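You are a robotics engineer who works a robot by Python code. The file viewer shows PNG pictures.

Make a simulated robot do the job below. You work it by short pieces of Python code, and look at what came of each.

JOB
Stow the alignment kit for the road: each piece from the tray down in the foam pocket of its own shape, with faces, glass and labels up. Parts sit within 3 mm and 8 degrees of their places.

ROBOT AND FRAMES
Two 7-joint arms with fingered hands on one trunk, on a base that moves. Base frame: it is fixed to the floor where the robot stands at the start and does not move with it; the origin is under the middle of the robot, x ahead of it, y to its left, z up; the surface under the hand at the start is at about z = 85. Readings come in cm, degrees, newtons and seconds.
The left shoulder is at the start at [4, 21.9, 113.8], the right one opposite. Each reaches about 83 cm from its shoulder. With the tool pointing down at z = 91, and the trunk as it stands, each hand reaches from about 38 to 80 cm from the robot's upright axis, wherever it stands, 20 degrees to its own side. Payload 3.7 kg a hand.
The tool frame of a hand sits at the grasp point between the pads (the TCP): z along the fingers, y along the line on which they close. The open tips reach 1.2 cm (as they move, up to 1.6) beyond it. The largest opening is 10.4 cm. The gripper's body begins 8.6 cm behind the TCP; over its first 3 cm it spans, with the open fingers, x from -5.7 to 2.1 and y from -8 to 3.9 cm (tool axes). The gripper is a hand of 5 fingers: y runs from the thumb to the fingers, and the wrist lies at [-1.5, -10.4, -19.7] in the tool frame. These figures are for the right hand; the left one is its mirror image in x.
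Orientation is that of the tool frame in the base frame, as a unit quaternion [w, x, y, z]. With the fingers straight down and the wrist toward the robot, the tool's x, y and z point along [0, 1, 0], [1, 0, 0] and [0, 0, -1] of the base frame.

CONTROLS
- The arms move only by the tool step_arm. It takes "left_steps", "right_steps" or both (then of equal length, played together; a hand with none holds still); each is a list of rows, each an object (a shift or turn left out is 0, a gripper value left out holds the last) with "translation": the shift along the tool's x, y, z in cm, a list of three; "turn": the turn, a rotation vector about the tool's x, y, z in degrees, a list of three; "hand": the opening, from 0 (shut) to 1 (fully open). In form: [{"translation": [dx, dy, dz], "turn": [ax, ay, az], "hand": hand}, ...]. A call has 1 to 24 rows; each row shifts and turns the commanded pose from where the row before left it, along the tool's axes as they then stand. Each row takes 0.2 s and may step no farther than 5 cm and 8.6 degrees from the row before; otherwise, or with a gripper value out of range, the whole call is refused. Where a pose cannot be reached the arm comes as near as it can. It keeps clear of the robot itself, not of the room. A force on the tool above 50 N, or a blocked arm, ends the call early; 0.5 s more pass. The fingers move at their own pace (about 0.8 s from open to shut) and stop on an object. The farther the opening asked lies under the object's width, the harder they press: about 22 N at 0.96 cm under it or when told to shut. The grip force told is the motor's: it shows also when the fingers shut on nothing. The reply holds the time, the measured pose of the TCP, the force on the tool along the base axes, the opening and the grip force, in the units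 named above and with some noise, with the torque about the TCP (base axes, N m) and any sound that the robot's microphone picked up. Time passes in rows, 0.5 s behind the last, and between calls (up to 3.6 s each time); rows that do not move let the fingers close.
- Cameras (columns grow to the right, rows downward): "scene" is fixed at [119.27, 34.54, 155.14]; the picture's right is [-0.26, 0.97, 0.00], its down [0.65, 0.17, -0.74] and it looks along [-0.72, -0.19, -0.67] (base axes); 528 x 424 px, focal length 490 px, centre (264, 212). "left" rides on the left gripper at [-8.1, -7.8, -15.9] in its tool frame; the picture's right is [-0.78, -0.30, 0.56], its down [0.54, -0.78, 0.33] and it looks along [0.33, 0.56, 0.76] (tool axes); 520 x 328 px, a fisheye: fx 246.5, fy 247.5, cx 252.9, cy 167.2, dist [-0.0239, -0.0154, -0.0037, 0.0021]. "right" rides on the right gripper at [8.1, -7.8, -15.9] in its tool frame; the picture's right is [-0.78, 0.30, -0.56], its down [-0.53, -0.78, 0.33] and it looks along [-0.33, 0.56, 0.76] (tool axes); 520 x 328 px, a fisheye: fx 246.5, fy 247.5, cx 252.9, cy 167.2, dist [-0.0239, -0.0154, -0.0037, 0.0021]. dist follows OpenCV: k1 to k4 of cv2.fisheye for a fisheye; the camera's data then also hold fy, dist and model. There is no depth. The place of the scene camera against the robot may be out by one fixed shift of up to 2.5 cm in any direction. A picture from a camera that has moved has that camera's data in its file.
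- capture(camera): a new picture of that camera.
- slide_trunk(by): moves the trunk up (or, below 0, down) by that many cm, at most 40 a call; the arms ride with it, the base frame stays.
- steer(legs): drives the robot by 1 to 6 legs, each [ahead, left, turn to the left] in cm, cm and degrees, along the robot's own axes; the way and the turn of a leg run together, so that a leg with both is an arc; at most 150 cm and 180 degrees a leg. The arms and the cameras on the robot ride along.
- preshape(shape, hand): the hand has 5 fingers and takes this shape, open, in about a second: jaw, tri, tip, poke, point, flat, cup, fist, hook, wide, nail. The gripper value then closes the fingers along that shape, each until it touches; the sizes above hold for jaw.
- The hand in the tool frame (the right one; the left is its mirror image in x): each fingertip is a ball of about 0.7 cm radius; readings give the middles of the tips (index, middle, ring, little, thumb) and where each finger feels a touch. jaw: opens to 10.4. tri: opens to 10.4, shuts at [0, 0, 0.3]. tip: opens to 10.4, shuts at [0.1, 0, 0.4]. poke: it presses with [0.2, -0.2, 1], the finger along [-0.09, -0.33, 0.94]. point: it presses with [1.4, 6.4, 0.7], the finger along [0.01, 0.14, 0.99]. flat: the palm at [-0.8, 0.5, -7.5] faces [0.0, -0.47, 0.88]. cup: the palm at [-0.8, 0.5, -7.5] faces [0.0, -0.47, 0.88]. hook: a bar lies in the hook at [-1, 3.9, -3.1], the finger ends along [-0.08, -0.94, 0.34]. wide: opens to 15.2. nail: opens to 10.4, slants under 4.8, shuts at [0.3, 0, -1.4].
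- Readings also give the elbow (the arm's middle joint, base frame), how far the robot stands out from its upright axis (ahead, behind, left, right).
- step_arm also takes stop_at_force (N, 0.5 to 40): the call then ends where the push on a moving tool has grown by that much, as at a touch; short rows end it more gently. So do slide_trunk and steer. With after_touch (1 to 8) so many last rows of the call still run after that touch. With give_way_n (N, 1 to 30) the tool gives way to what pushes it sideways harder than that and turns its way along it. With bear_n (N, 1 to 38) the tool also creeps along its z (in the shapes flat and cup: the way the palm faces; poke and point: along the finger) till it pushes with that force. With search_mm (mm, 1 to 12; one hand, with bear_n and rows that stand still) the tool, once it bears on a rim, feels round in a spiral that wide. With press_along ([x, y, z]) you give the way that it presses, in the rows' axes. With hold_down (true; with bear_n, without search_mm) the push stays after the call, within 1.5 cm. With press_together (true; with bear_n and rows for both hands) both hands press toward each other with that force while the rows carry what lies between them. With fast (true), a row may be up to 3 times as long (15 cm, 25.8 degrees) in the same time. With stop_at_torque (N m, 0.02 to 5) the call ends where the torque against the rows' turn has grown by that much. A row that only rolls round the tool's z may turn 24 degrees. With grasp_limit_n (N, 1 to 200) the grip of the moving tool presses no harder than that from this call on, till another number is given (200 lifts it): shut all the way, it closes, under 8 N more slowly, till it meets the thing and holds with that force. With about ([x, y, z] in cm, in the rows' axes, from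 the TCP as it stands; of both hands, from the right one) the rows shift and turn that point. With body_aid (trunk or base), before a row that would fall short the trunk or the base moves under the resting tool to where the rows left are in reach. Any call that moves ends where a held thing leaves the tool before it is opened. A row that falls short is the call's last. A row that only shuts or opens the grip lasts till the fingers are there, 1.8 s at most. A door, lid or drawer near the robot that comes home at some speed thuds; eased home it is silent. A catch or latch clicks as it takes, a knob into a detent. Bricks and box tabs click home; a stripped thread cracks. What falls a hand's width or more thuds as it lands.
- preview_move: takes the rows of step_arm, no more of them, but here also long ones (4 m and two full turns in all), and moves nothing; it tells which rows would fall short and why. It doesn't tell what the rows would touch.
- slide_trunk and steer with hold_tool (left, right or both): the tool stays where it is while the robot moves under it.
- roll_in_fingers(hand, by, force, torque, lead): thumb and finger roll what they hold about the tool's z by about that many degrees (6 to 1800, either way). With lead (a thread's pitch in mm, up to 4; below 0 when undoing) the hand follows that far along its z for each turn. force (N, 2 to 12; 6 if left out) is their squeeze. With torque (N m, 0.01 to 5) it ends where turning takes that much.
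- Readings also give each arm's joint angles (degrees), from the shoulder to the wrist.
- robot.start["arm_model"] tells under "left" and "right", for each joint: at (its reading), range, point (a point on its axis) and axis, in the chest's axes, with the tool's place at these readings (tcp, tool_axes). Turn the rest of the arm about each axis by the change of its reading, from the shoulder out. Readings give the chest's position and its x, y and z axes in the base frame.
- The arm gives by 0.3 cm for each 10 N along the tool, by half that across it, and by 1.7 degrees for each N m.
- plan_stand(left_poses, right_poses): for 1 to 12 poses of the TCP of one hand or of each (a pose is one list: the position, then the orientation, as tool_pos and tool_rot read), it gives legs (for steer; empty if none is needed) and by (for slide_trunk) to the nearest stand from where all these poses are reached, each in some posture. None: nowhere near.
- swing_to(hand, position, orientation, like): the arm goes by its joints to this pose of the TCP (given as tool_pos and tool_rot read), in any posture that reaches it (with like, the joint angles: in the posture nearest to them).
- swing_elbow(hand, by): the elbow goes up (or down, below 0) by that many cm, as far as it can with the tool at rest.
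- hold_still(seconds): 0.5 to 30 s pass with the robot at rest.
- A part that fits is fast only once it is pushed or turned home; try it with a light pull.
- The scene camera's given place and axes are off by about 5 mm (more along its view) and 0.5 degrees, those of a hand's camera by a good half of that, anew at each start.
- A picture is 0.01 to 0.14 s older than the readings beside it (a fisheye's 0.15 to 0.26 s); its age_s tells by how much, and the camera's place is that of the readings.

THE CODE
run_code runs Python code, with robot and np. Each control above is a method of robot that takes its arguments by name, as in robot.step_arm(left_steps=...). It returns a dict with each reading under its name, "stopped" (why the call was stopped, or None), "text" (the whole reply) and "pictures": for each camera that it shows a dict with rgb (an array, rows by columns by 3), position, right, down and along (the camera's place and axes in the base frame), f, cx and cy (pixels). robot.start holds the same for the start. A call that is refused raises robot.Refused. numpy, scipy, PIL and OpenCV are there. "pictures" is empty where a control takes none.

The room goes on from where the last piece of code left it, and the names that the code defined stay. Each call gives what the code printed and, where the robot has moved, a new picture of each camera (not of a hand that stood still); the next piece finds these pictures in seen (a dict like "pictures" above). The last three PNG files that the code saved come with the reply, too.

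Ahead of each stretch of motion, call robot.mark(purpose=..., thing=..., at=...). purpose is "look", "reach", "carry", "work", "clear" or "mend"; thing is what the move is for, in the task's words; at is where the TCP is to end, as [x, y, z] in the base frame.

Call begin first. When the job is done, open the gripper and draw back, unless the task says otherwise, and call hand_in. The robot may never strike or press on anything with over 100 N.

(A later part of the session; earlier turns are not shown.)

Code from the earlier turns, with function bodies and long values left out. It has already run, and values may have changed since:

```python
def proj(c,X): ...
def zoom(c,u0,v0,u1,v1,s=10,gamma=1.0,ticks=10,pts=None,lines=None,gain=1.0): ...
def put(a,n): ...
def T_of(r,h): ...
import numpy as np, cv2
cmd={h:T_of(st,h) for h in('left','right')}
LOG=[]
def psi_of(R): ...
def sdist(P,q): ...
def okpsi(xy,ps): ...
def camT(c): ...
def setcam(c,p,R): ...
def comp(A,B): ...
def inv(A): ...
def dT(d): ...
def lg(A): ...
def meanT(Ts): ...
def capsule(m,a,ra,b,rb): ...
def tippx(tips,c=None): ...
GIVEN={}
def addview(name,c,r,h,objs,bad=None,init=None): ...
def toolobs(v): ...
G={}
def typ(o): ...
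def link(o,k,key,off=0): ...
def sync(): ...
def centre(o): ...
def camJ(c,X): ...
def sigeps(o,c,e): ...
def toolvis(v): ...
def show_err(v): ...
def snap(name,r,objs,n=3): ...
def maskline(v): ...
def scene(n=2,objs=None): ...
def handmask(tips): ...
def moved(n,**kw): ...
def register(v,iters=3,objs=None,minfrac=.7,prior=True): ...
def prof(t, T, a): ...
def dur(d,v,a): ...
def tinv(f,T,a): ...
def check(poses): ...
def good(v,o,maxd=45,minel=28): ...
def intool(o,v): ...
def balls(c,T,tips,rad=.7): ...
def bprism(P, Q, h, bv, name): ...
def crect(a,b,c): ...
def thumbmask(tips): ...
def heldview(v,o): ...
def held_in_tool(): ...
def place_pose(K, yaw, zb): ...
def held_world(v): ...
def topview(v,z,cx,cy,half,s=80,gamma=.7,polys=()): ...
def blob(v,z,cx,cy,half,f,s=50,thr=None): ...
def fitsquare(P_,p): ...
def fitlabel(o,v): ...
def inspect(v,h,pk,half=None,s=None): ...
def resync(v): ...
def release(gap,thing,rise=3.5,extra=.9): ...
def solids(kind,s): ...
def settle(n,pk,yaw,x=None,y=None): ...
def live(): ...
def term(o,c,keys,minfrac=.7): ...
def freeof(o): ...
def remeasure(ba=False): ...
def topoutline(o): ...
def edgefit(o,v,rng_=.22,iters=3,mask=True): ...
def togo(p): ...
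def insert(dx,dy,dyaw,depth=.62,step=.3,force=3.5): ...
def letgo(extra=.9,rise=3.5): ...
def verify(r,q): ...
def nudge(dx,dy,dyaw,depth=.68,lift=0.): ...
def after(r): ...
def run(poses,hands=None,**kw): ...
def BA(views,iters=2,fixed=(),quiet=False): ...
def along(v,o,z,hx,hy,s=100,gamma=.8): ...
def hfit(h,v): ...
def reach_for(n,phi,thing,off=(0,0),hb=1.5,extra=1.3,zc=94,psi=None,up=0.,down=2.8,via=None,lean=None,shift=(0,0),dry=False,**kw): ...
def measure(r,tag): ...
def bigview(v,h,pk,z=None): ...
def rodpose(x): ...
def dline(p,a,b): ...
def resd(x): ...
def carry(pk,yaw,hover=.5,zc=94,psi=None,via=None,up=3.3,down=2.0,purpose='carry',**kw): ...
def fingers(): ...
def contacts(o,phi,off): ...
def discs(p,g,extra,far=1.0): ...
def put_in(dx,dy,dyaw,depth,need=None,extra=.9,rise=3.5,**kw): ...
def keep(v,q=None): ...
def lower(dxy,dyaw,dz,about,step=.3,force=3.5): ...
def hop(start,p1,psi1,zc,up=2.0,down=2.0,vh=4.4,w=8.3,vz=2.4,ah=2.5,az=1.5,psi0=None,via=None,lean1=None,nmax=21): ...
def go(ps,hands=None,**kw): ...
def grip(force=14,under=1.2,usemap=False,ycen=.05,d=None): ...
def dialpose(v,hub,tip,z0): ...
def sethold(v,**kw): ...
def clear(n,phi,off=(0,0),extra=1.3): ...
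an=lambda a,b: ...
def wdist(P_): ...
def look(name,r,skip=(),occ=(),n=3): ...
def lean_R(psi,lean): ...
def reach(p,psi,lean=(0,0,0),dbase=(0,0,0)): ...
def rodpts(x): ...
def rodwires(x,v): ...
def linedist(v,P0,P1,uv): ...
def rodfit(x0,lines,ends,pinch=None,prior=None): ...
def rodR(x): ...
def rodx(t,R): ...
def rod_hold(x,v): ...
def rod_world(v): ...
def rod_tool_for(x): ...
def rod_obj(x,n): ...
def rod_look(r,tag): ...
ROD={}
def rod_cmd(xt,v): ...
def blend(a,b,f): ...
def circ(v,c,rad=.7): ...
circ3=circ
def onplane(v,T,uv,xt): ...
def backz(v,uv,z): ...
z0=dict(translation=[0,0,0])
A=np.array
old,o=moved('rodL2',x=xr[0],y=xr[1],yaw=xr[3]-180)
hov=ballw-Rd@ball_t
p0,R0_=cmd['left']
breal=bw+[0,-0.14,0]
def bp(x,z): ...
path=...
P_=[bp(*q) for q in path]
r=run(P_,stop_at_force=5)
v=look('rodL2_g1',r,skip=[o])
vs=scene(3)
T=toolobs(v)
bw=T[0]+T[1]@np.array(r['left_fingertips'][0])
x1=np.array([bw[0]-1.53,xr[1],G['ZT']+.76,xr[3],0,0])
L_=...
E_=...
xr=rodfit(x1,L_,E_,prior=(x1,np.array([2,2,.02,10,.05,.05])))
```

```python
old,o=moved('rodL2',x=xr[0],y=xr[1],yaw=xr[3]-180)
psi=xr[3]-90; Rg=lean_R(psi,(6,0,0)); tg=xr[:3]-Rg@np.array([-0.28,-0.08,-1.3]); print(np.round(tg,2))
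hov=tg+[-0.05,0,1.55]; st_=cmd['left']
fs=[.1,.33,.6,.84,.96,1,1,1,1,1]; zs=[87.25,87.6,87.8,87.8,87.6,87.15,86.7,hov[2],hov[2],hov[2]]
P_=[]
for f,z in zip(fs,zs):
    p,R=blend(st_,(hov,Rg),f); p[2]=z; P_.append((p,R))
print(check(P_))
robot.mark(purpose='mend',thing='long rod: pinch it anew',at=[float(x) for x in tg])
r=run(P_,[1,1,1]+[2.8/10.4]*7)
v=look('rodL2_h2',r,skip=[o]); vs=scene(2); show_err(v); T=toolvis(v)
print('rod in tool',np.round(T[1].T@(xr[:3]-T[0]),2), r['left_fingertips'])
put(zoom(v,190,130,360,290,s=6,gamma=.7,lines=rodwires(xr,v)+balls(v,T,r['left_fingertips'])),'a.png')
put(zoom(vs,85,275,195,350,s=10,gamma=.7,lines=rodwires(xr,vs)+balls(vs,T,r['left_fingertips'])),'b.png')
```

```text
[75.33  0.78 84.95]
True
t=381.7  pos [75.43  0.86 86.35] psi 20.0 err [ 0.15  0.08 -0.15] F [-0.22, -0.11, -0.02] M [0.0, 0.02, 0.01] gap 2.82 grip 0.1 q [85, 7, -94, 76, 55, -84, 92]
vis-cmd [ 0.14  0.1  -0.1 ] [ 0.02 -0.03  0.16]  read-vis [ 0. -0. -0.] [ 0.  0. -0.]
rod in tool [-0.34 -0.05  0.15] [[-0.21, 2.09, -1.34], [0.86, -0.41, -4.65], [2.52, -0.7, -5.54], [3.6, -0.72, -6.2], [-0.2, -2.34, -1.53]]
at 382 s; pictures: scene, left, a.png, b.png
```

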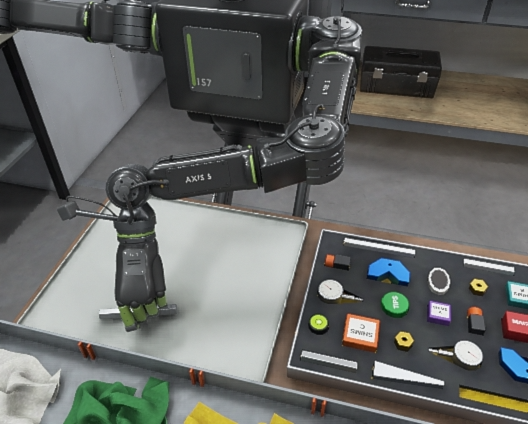

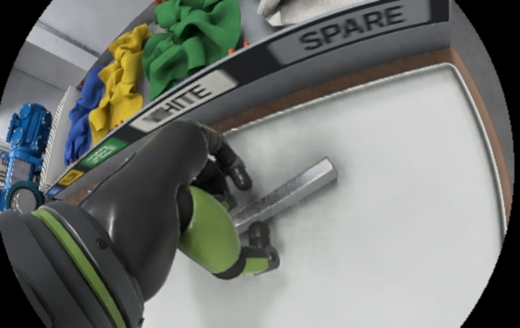

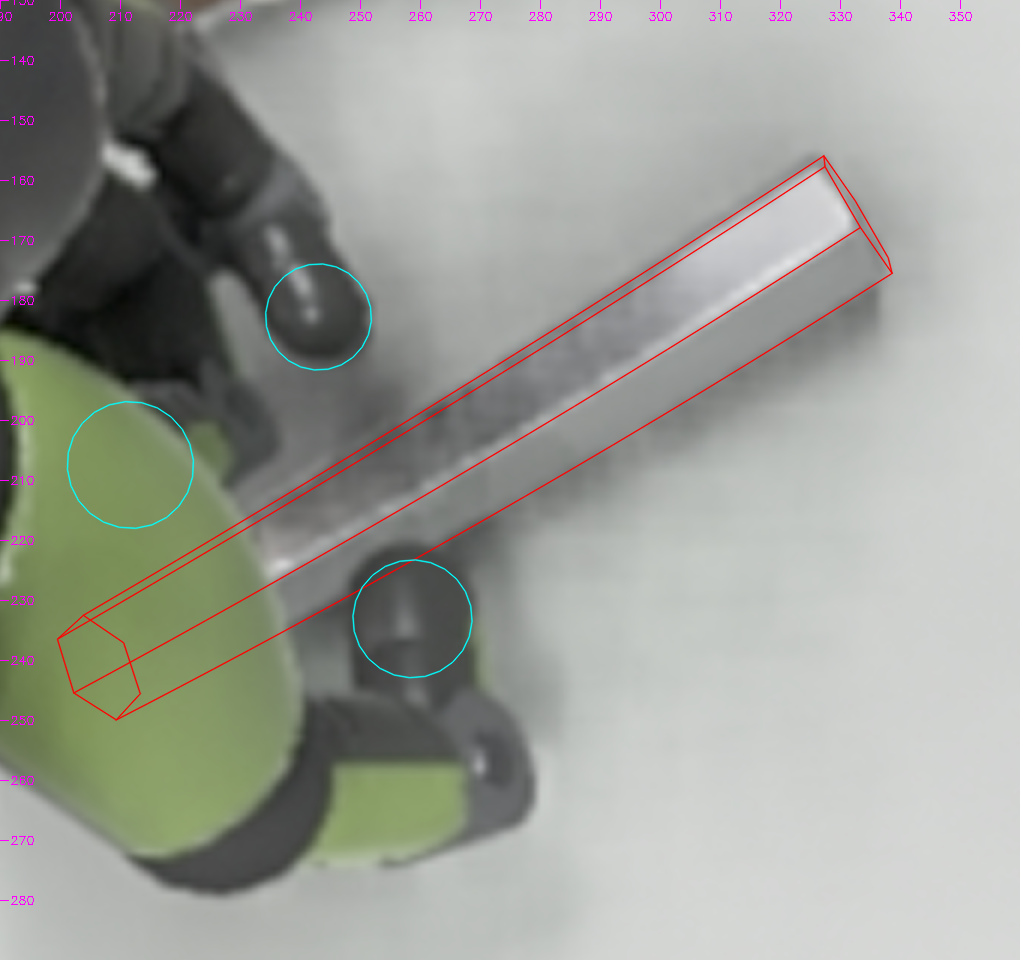

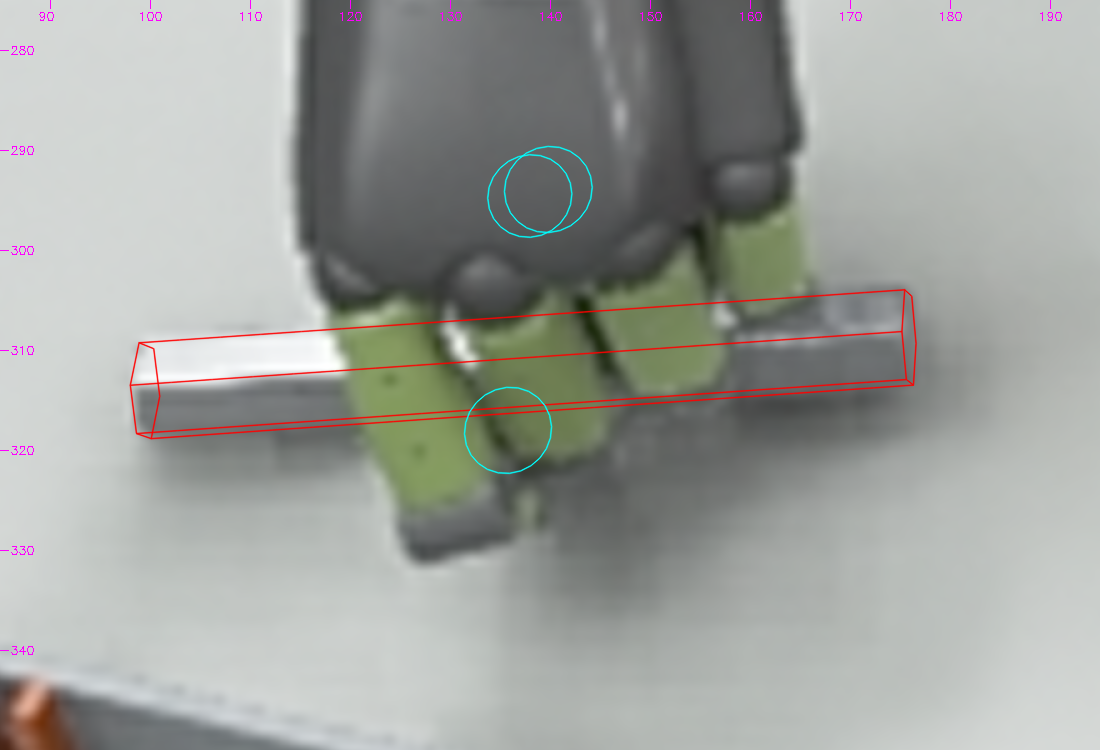

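```python
p0,R0_=cmd['left']
r=run([(p0+R0_@np.array([0,0,z]),R0_) for z in(.35,.7,.95)],stop_at_force=3)
rows=[z0]*4+[dict(hand=2.15/10.4)]+[z0]*2+[dict(hand=0.)]
r=robot.step_arm(left_steps=rows,bear_n=3,grasp_limit_n=5); LOG.append(r)
print(r['t'],r['stopped'],r['left_tool_pos'],r['left_finger_gap'],r['left_gripper_force'],r['left_fingertips'][0],r['left_fingertips'][4],r.get('left_mean force'),r.get('left_touch'))
p0,R0_=cmd['left']; p0=p0+R0_[:,2]*(p0[2]-(r['left_tool_pos'][2]+0.02)); cmd['left']=(p0,R0_)
if 0.8<r['left_finger_gap']<1.9 and not r['stopped']:
    r=run([(p0+[0,0,z],R0_) for z in(.15,.3,.45,.6,.8,1.1,1.1,1.1)])
    v=look('rodL2_l2',r,skip=[o],n=2); T=toolvis(v); vs=scene(2)
    put(zoom(v,210,130,350,240,s=8,gamma=.8),'a.png'); put(zoom(vs,85,285,195,345,s=10,gamma=.7),'b.png')
```

```text
t=382.6  pos [75.3   0.92 85.51] psi 20.0 err [ 0.11  0.17 -0.04] F [-0.2, -0.4, 0.0] M [0.0, 0.0, 0.02] gap 2.73 grip 0.0 q [84, 8, -94, 76, 54, -84, 92]
385.5 None [75.11, 0.92, 84.94] 1.41 5.1 [-0.28, 1.25, -1.43] [-0.15, -1.53, -1.49] [0.31, 0.3, 1.98] [[-0.42, 1.06, -1.26], None, None, None, [-0.22, -0.98, -1.31]]
t=387.4  pos [75.12  0.74 85.94] psi 20.0 err [-0.01  0.01 -0.12] F [-0.11, -0.03, -2.02] M [-0.01, 0.03, 0.0] gap 1.23 grip 4.8 q [84, 8, -94, 76, 54, -85, 92]
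    tips [[-0.28, 1.25, -1.43], [0.74, -0.27, -5.71], [-0.15, -1.53, -1.49]] touch [[-0.3, 0.78, -1.29], None, None, None, [-0.36, -0.93, -1.09]]
at 387 s; pictures: scene, left, a.png, b.png
```

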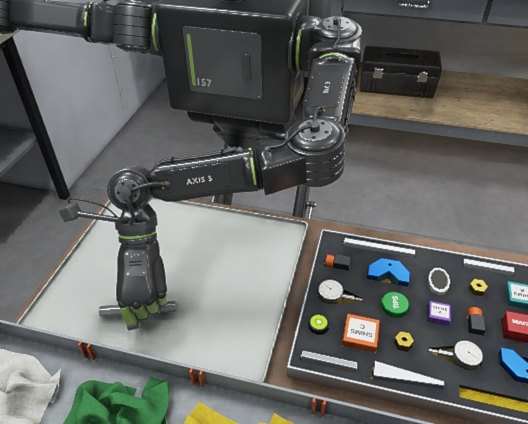

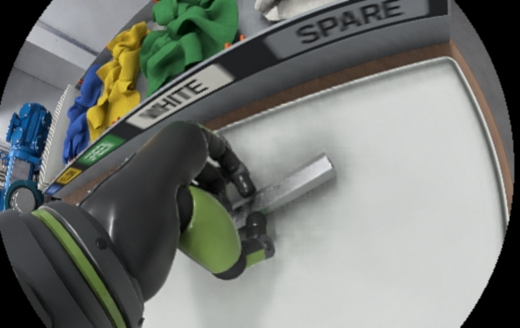

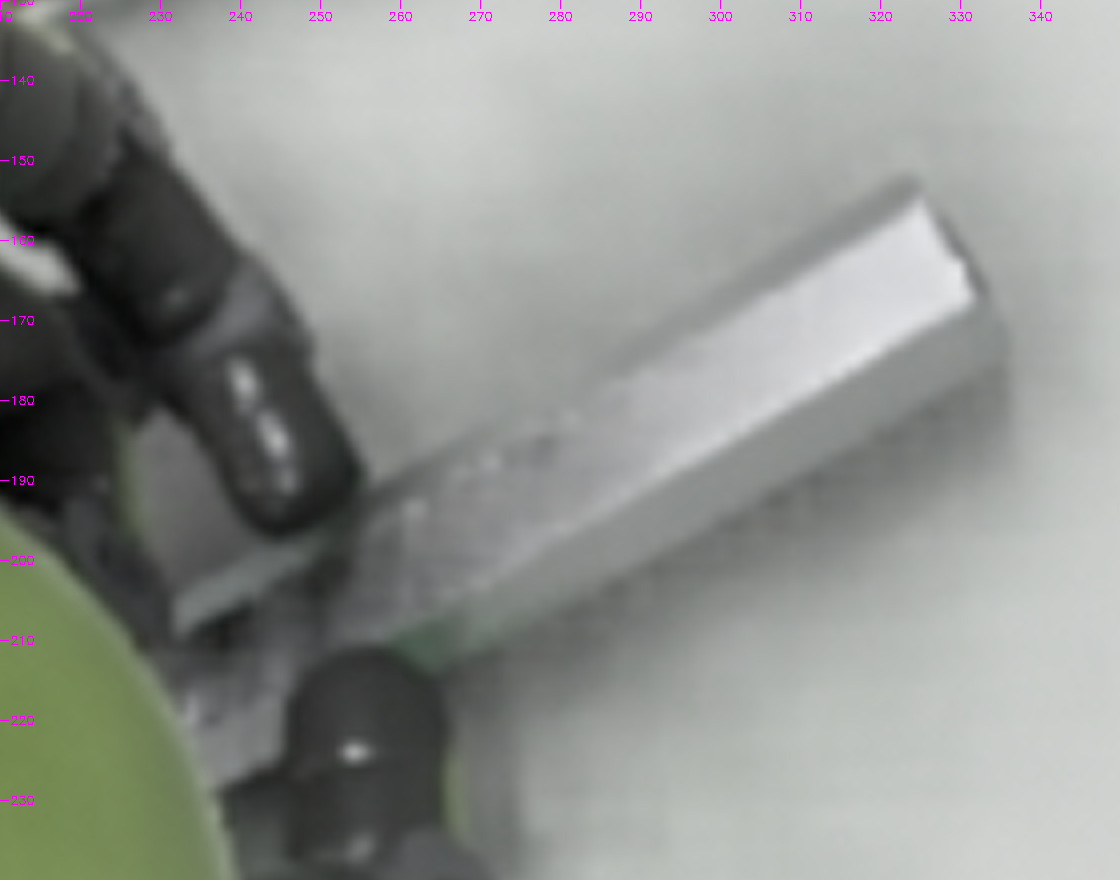

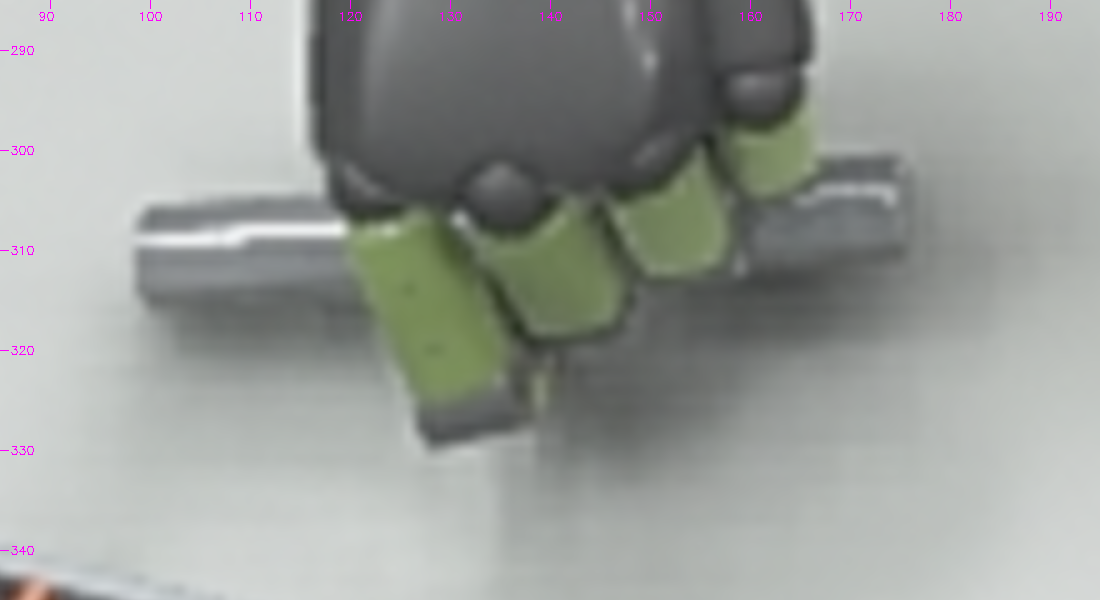

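```python
L_=[(v,3,A(u),.7) for u in[(323,151.9),(290,173),(258,190)]]+[(v,2,A(u),.6) for u in[(325,155.5),(295,173.5)]]+[(v,1,A(u),.5) for u in[(332,167.3),(300,186),(270,203.7)]]+[(v,0,A(u),.9) for u in[(336,174),(300,195),(270,212)]]
L_+=[(vs,2,A(u),.7) for u in[(100,308.9),(115,308),(170,303.8)]]+[(vs,1,A(u),.8) for u in[(101,305.7),(115,304.8),(170,300.7)]]
E_=[(v,0,2,A([325.3,155.3]),.7),(v,0,1,A([332.5,167.]),.7),(v,0,0,A([336.2,173.8]),1.),(vs,0,2,A([98.3,309]),1.),(vs,1,2,A([175,303.7]),1.)]
x0=xr.copy(); x0[2]+=.8; x0[5]=-12
xl=rodfit(x0,L_,E_,pinch=(T,-0.1,.08),prior=(x0,A([1,1,.3,10,5,30]))); print(np.round(xl,2)); rod_hold(xl,v); print(np.round(ROD['R'],3),'roll in tool',np.degrees(np.arcsin(ROD['R'][1,2])))
put(zoom(v,210,130,350,240,s=8,gamma=.8,lines=rodwires(xl,v)),'a.png'); put(zoom(vs,85,285,195,345,s=10,gamma=.7,lines=rodwires(xl,vs)),'b.png')
```

```text
res [ 0.2 -0.9  1.8  0.7  1.  -0.5  0.1 -0.8 -0.5 -0.4 -0.7  0.1  0.3 -0.
  0.3  0.4  0.2  0.4  0.5 -0.6 -0.1  0.1 -0.5 -0.4  0.  -0.4 -0.2  0.6
 -0.3 -0.1 -0.7 -0.1  0.3 -0. ] sd [0.03 0.03 0.06 0.32 0.61 1.76]
[ 75.22   0.48  86.84 108.79   1.58 -13.06]
rod in tool [-0.35 -0.05 -0.94]
[[ 0.999  0.028 -0.023]
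 [ 0.019 -0.945 -0.325]
 [-0.031  0.325 -0.945]] roll in tool -18.98865903105017
at 387 s; pictures: a.png, b.png
```

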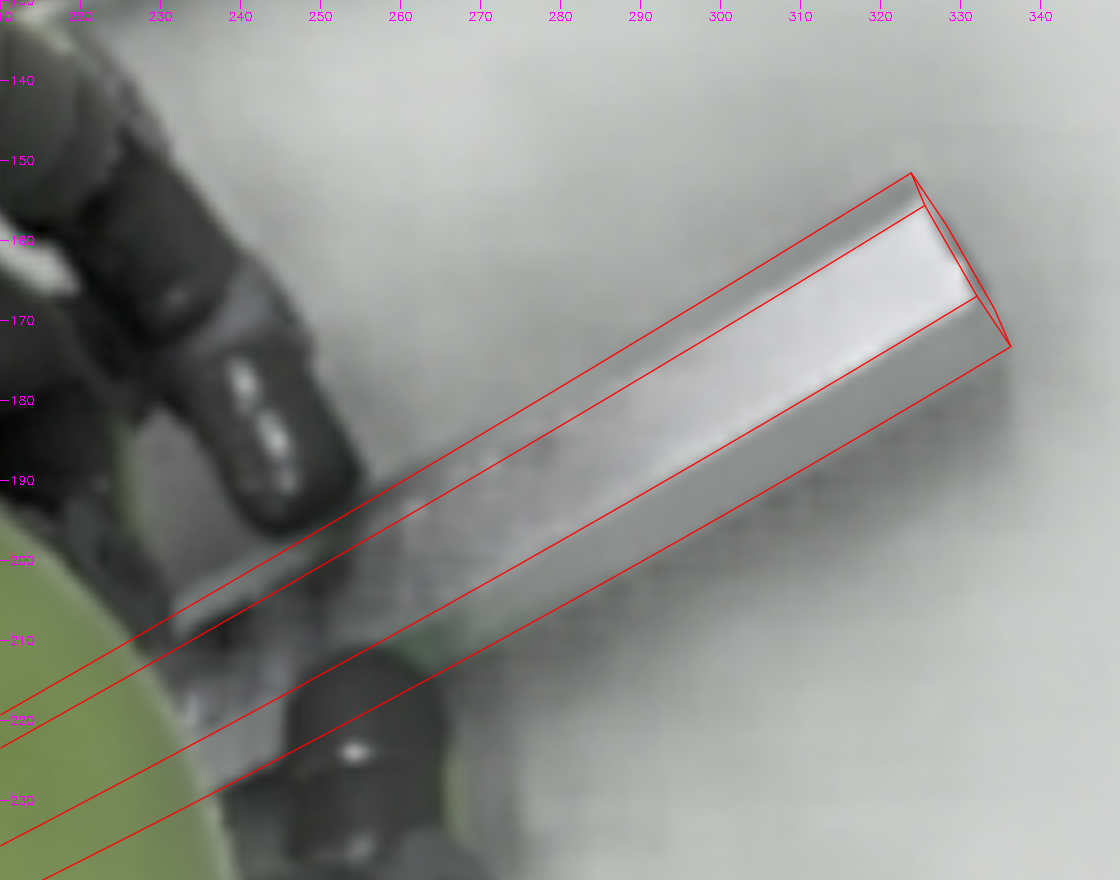

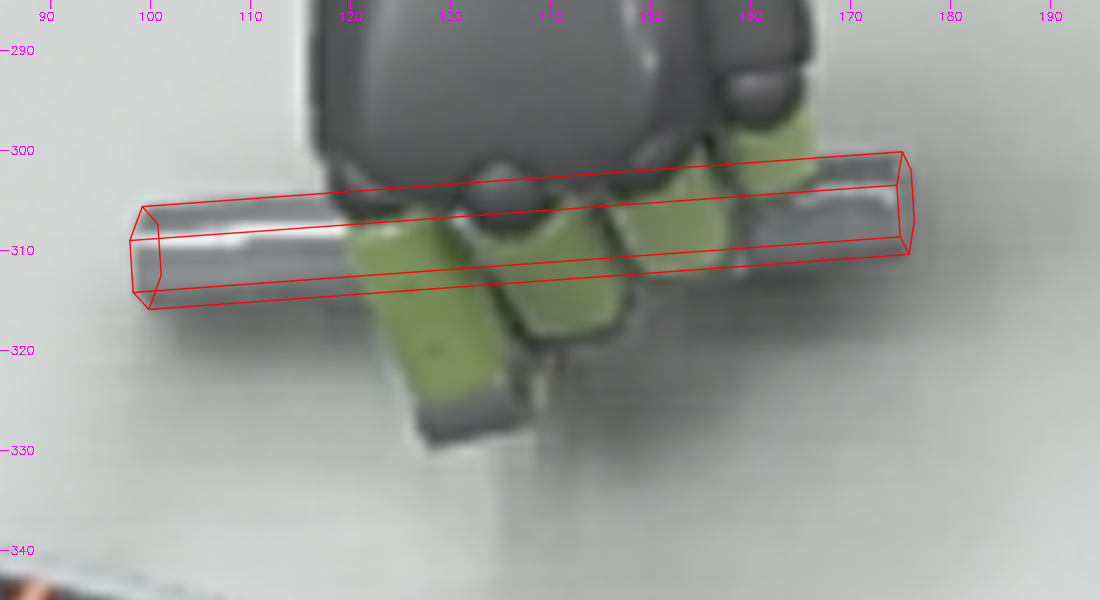

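```python
st_=cmd['left']; tgt=(np.array([75.3,15.5,86.8]),lean_R(1.8,(6,0,0)))
n=10; ts=np.arange(1,n+1)/n; fs=ts**2*(3-2*ts)
P_=[]
for f,t_ in zip(fs,ts):
    p,R=blend(st_,tgt,f); p[2]=st_[0][2]+(tgt[0][2]-st_[0][2])*min(1,t_*2); P_.append((p,R))
P_+=[P_[-1]]
robot.mark(purpose='carry',thing='long rod to its pocket at the far edge of the case',at=[77.2,59.7,87.7])
if check(P_):
    r=run(P_,grasp_limit_n=7)
    v=look('rodL2_l3',r,skip=[o],n=2); T=toolvis(v); vs=scene(2); x=rod_world(v); print(np.round(x,2))
    u=proj(vs,x[None,:3])[0].round()
    put(zoom(v,210,130,350,240,s=8,gamma=.8,lines=rodwires(x,v)),'a.png'); put(zoom(vs,u[0]-55,u[1]-30,u[0]+55,u[1]+30,s=10,gamma=.7,lines=rodwires(x,vs)),'b.png')
```

```text
t=389.3 STOP stopped in row 8 (left hand): the held thing left the tool; the comman pos [75.1  10.23 86.75] psi 8.6 err [-0.2  -5.27 -0.05] F [-0.3, -0.8, -0.4] M [0.0, 0.01, -0.01] gap 0.01 grip 1.7 q [85, 26, -94, 90, 55, -76, 78]
[ 75.27   9.93  87.66  97.4    1.67 -13.19]
at 389 s; pictures: scene, left, a.png, b.png
```

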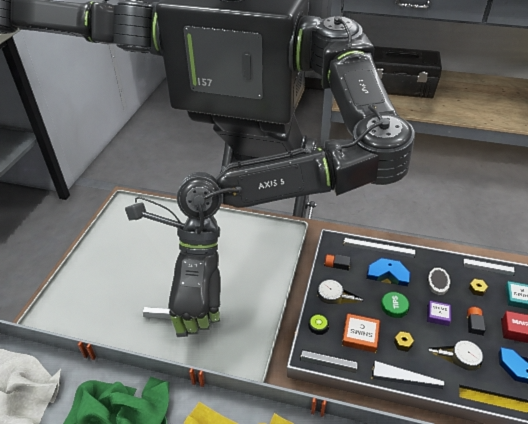

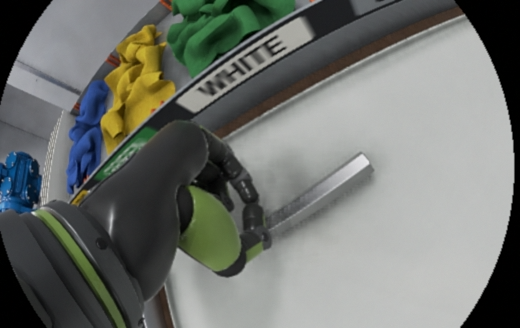

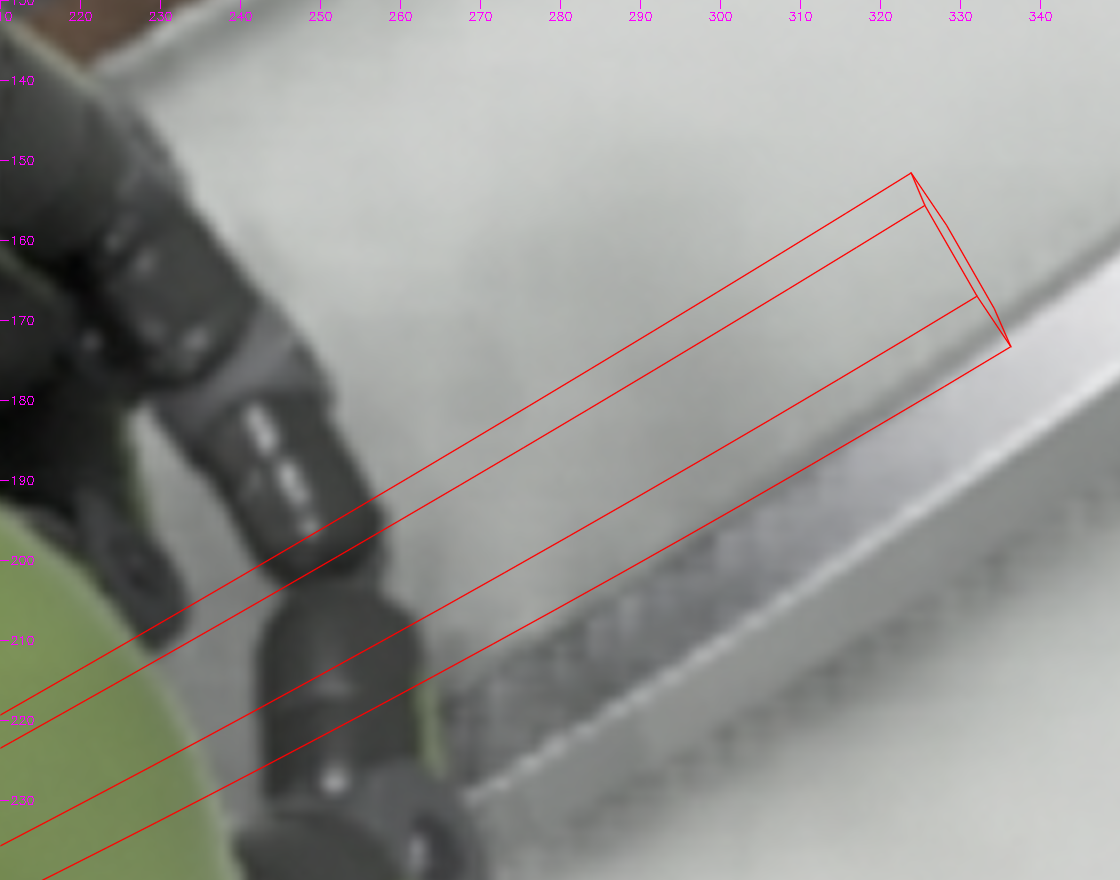

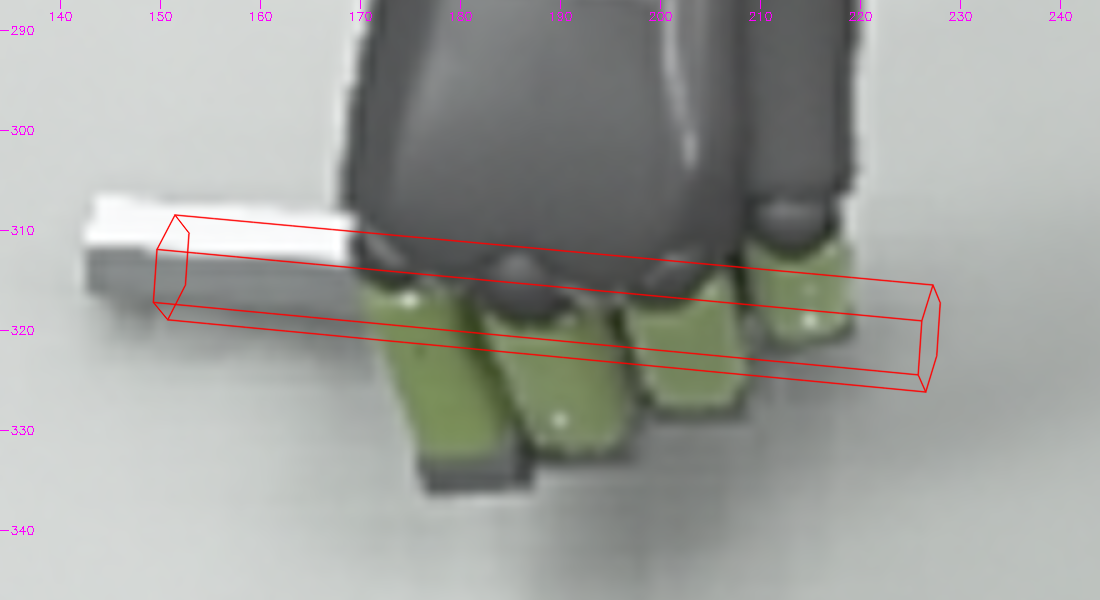

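```python
print(r['text'][-900:])
for i,rr in enumerate(LOG):
    t_=rr['t']
    if 'left_touch' in rr and (t_>316 or (rr['left_finger_gap']<1.9 and t_<150)):
        print(i,t_,rr['left_shape'],np.round(rr['left_tool_pos'],2),'gap',rr['left_finger_gap'],'F',rr['left_gripper_force'],'tips',[rr['left_fingertips'][k] for k in(0,1,4)] if rr['left_shape']!='nail' else [rr['left_fingertips'][k] for k in(0,4)],'touch',[q for q in rr['left_touch'] if q],'Fz',rr.get('left_mean force',rr['left_wrist_force'])[2])
    elif rr['stopped'] and 'left the tool' in rr['stopped']: print(i,t_,rr['left_shape'],'LOST',rr['stopped'][:30],np.round(rr['left_tool_pos'],2))
```

```text
-76.1, 78.2]
left_elbow: [52.1, 36.06, 110.34]
right_tool_pos: [62.46, -43.62, 111.88]
right_tool_rot: [0.0, 0.707, 0.707, 0.002]
right_wrist_force: [-1.0, -0.5, -0.5]
right_moment: [0.02, 0.01, -0.01]
right_finger_gap: 10.37
right_gripper_force: 0.2
right_shape: jaw
right_fingertips: [[0.52, 5.88, 0.25], [-1.13, 5.84, 0.38], [-2.8, 5.95, 0.1], [-4.34, 5.72, -1.86], [0.0, -5.95, 0.19]]
right_joint angles: [116.7, 83.0, -83.4, 99.7, -91.9, 86.4, -163.3]
right_elbow: [27.76, -51.19, 116.22]
left joints allow a turn about the tool's z of: [120.0, -90.0]
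trunk travel left (down, up): [-36.8, 10.4]
robot x, y, heading: [18.71, 2.19, -0.1]
stands out: [61.9, 36.3, 40.4, 59.4]
chest position: [18.84, 1.53, 113.0]
chest axes: [[1.0, 0.0001, -0.0021], [0.0, 1.0, 0.0027], [0.0021, -0.0027, 1.0]]
stopped in row 8 (left hand): the held thing left the tool; the commanded pose is now the measured one
17 45.6 tri [56.41 18.15 86.92] gap 1.3 F 5.3 tips [[-0.88, 1.28, 0.4], [0.81, 1.33, 0.25], [0.0, -1.51, 0.43]] touch [[-0.91, 0.76, 0.71], [0.92, 0.78, 0.53], [0.01, -0.92, 0.64]] Fz 1.1
19 48.1 tri [56.45 18.18 86.82] gap 1.15 F 13.6 tips [[-0.94, 1.33, 0.4], [0.86, 1.31, 0.42], [-0.03, -1.57, 0.36]] touch [[-0.83, 0.84, 0.47], [0.89, 0.84, 0.6], [-0.05, -1.0, 0.48]] Fz 1.41
20 50.3 tri LOST stopped in row 9 (left hand):  [66.64 25.96 93.88]
22 54.3 tri [65.04 23.46 88.08] gap 1.41 F 15.8 tips [[-0.94, 1.35, 0.43], [0.87, 1.33, 0.45], [-0.04, -1.6, 0.29]] touch [[-0.81, 0.78, 0.33], [0.92, 0.83, 0.41], [0.08, -1.07, 0.54]] Fz 0.4
23 56.2 tri LOST stopped in row 7 (left hand):  [68.81 26.54 92.15]
121 318.6 nail [63.74  3.89 84.89] gap 1.4 F 4.7 tips [[-0.41, 1.28, -1.4], [-0.3, -1.64, -1.47]] touch [[-0.49, 1.18, -1.24], [-0.26, -0.9, -1.46]] Fz 1.41
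122 319.6 nail [63.69  3.88 86.05] gap 1.1 F 4.7 tips [[-0.31, 1.21, -1.38], [-0.19, -1.55, -1.45]] touch [[-0.3, 0.73, -1.4], [-0.3, -1.01, -1.18]] Fz -1.98
123 322.6 nail [63.69  3.88 86.05] gap 1.08 F 4.7 tips [[-0.31, 1.21, -1.38], [-0.19, -1.55, -1.45]] touch [[-0.33, 0.69, -1.41], [-0.31, -1.03, -1.17]] Fz -2.16
124 327.5 nail [51.86 39.47 88.28] gap 0.99 F 5.0 tips [[-0.42, 1.17, -1.38], [-0.21, -1.49, -1.45]] touch [[-0.26, 0.78, -1.35], [-0.38, -0.91, -1.06]] Fz -2.34
125 329.4 nail [51.44 38.96 87.77] gap 1.0 F 4.6 tips [[-0.3, 1.2, -1.3], [-0.21, -1.49, -1.45]] touch [[-0.32, 0.8, -1.27], [-0.3, -0.91, -1.0]] Fz -1.91
126 330.8 nail [51.38 38.84 87.41] gap 1.06 F 5.3 tips [[-0.3, 1.2, -1.3], [-0.01, -1.51, -1.48]] touch [[-0.29, 0.71, -1.38], [-0.19, -0.85, -1.03]] Fz -0.9
135 359.4 nail [77.34 -7.58 84.7 ] gap 1.44 F 4.7 tips [[-0.3, 1.32, -1.36], [-0.15, -1.56, -1.52]] touch [[-0.45, 1.18, -1.21], [-0.19, -1.04, -1.41]] Fz 1.84
136 360.3 nail [77.46 -7.44 85.57] gap 1.28 F 5.2 tips [[-0.25, 1.35, -1.3], [-0.15, -1.56, -1.52]] touch [[-0.26, 0.75, -1.37], [-0.26, -0.99, -1.38]] Fz -2.2
137 362.4 nail LOST stopped in row 9 (left hand):  [77.33  4.47 91.76]
139 373.7 nail [72.01  1.38 87.03] gap 8.87 F 0.0 tips [[-0.14, 4.88, 0.4], [0.02, -5.97, 0.09]] touch [[-0.29, 4.35, 0.61]] Fz -0.3
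142 385.5 nail [75.11  0.92 84.94] gap 1.41 F 5.1 tips [[-0.28, 1.25, -1.43], [-0.15, -1.53, -1.49]] touch [[-0.42, 1.06, -1.26], [-0.22, -0.98, -1.31]] Fz 1.98
143 387.4 nail [75.12  0.74 85.94] gap 1.23 F 4.8 tips [[-0.28, 1.25, -1.43], [-0.15, -1.53, -1.49]] touch [[-0.3, 0.78, -1.29], [-0.36, -0.93, -1.09]] Fz -2.02
144 389.3 nail LOST stopped in row 8 (left hand):  [75.1  10.23 86.75]
at 389 s; pictures: none, as the robot has not moved
```

```python
v=look('rodL2_f3',r,skip=[o]); vs=scene(4)
Tr=comp(v['raw'],inv(GIVEN['left'])); cmd['left']=meanT([Tr,T_of(r,'left')]); print(np.round(cmd['left'][0],2),psi_of(cmd['left'][1]))
x1=np.array([74.9,7.5,G['ZT']+.76,97,0,0])
put(zoom(v,250,135,390,250,s=8,gamma=.7,lines=rodwires(x1,v)),'a.png')
put(zoom(vs,130,290,230,345,s=11,gamma=.8,lines=rodwires(x1,vs)),'b.png')
put(zoom(vs,255,280,315,370,s=11,gamma=1.1,lines=[proj(vs,np.array([[x_,y_,86.25] for x_ in(66,72,78,82)])) for y_ in(24,25)]),'c.png')
```

```text
[75.18 10.28 86.72] 8.647519516039193
at 389 s; pictures: a.png, b.png, c.png
```

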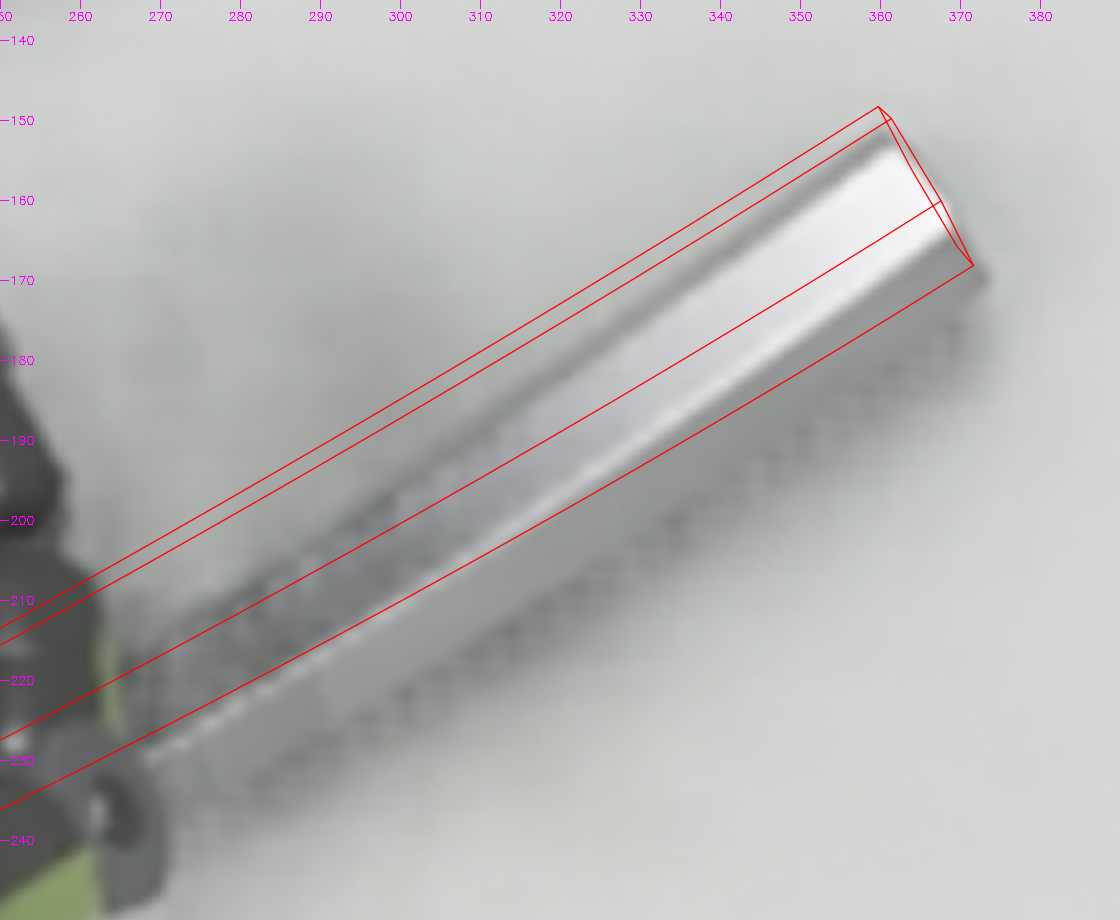

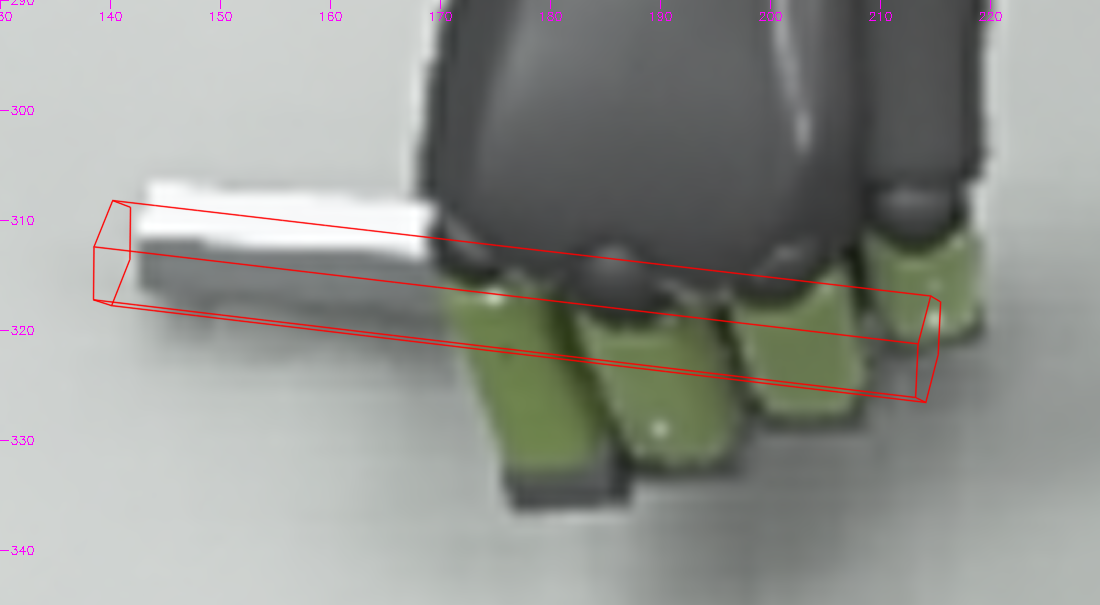

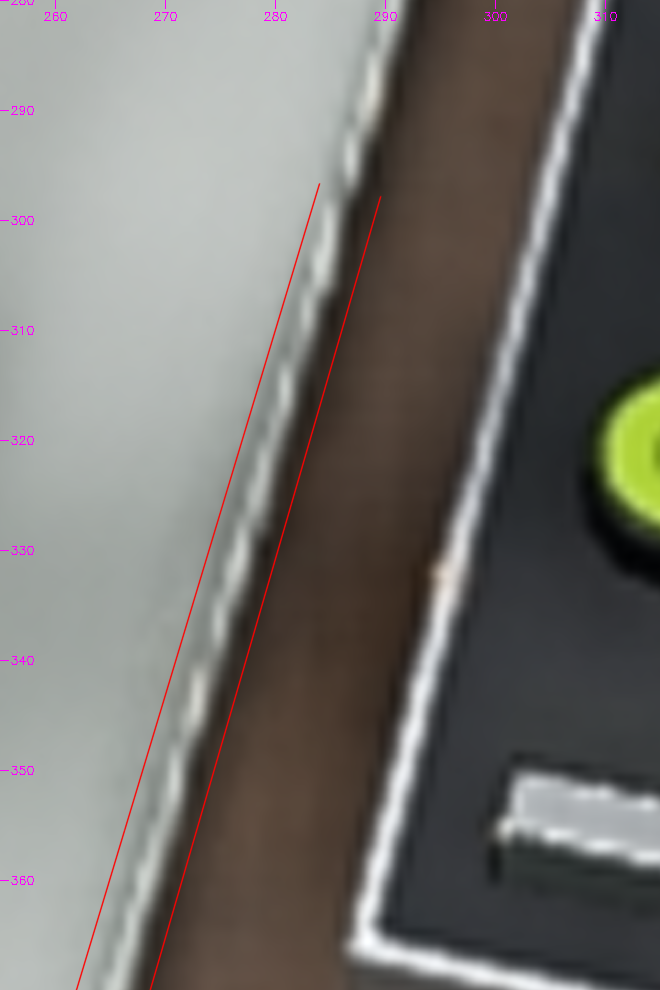

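```python
L_=[(vs,2,A(u),.5) for u in[(143,311.7),(155,312.6),(168,313.7)]]+[(vs,1,A(u),.6) for u in[(144,306.8),(156,307.6),(168,308.5)]]
L_+=[(v,1,A(u),2.) for u in[(369,162.5),(320,197.5),(270,229.5)]]
E_=[(vs,0,2,A([142.6,311.7]),.6)]
xr=rodfit(x1,L_,E_,prior=(x1,np.array([2,2,.02,10,.05,.05]))); print(np.round(xr,2))
old,o=moved('rodL2',x=xr[0],y=xr[1],yaw=xr[3]-180)
psi=xr[3]-90; Rg=lean_R(psi,(-1,0,0)); tg=xr[:3]-Rg@np.array([-0.28,-0.08,-1.38]); print(np.round(tg,2))
hov=tg+[0,0,1.6]; st_=cmd['left']
P_=[]
for f,z in zip([.15,.45,.78,.96,1,1,1],[86.85,86.9,86.8,86.6,hov[2],hov[2],hov[2]]):
    p,R=blend(st_,(hov,Rg),f); p[2]=z; P_.append((p,R))
robot.mark(purpose='mend',thing='long rod that slipped out: pinch it to rest one end on the tray rim',at=[float(x) for x in tg])
if check(P_):
    r=run(P_,[2.8/10.4]*len(P_))
    v=look('rodL2_h3',r,skip=[o]); vs=scene(2); show_err(v); T=toolvis(v)
    print('rod in tool',np.round(T[1].T@(xr[:3]-T[0]),2), r['left_fingertips'])
    put(zoom(v,210,130,360,260,s=7,gamma=.7,lines=rodwires(xr,v)+balls(v,T,r['left_fingertips'])),'a.png')
    put(zoom(vs,130,285,230,340,s=11,gamma=.7,lines=rodwires(xr,vs)),'b.png')
```

```text
res [ 0.2  0.6  1.2 -0.9 -0.8 -0.5  0.2 -0.3 -0.6 -0.  -0.2 -0.4  0.3 -0.1
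  0.4 -0.   0. ] sd [0.08 0.1  0.02 0.94 0.05 0.05]
[ 74.15   8.    86.25 100.74  -0.     0.  ]
[74.2   8.3  84.87]
t=390.9  pos [74.22  8.44 86.45] psi 10.6 err [ 0.02  0.14 -0.02] F [0.1, -0.23, -0.34] M [-0.03, 0.03, -0.01] gap 2.71 grip 0.0 q [84, 24, -95, 96, 46, -80, 88]
vis-cmd [-0.05  0.16 -0.1 ] [-0.25  0.33 -0.17]  read-vis [0. 0. 0.] [ 0. -0.  0.]
rod in tool [-0.44 -0.08  0.12] [[-0.16, 2.06, -1.29], [0.78, -0.39, -4.67], [2.52, -0.66, -5.4], [3.57, -0.82, -6.16], [-0.28, -2.28, -1.53]]
at 391 s; pictures: scene, left, a.png, b.png
```

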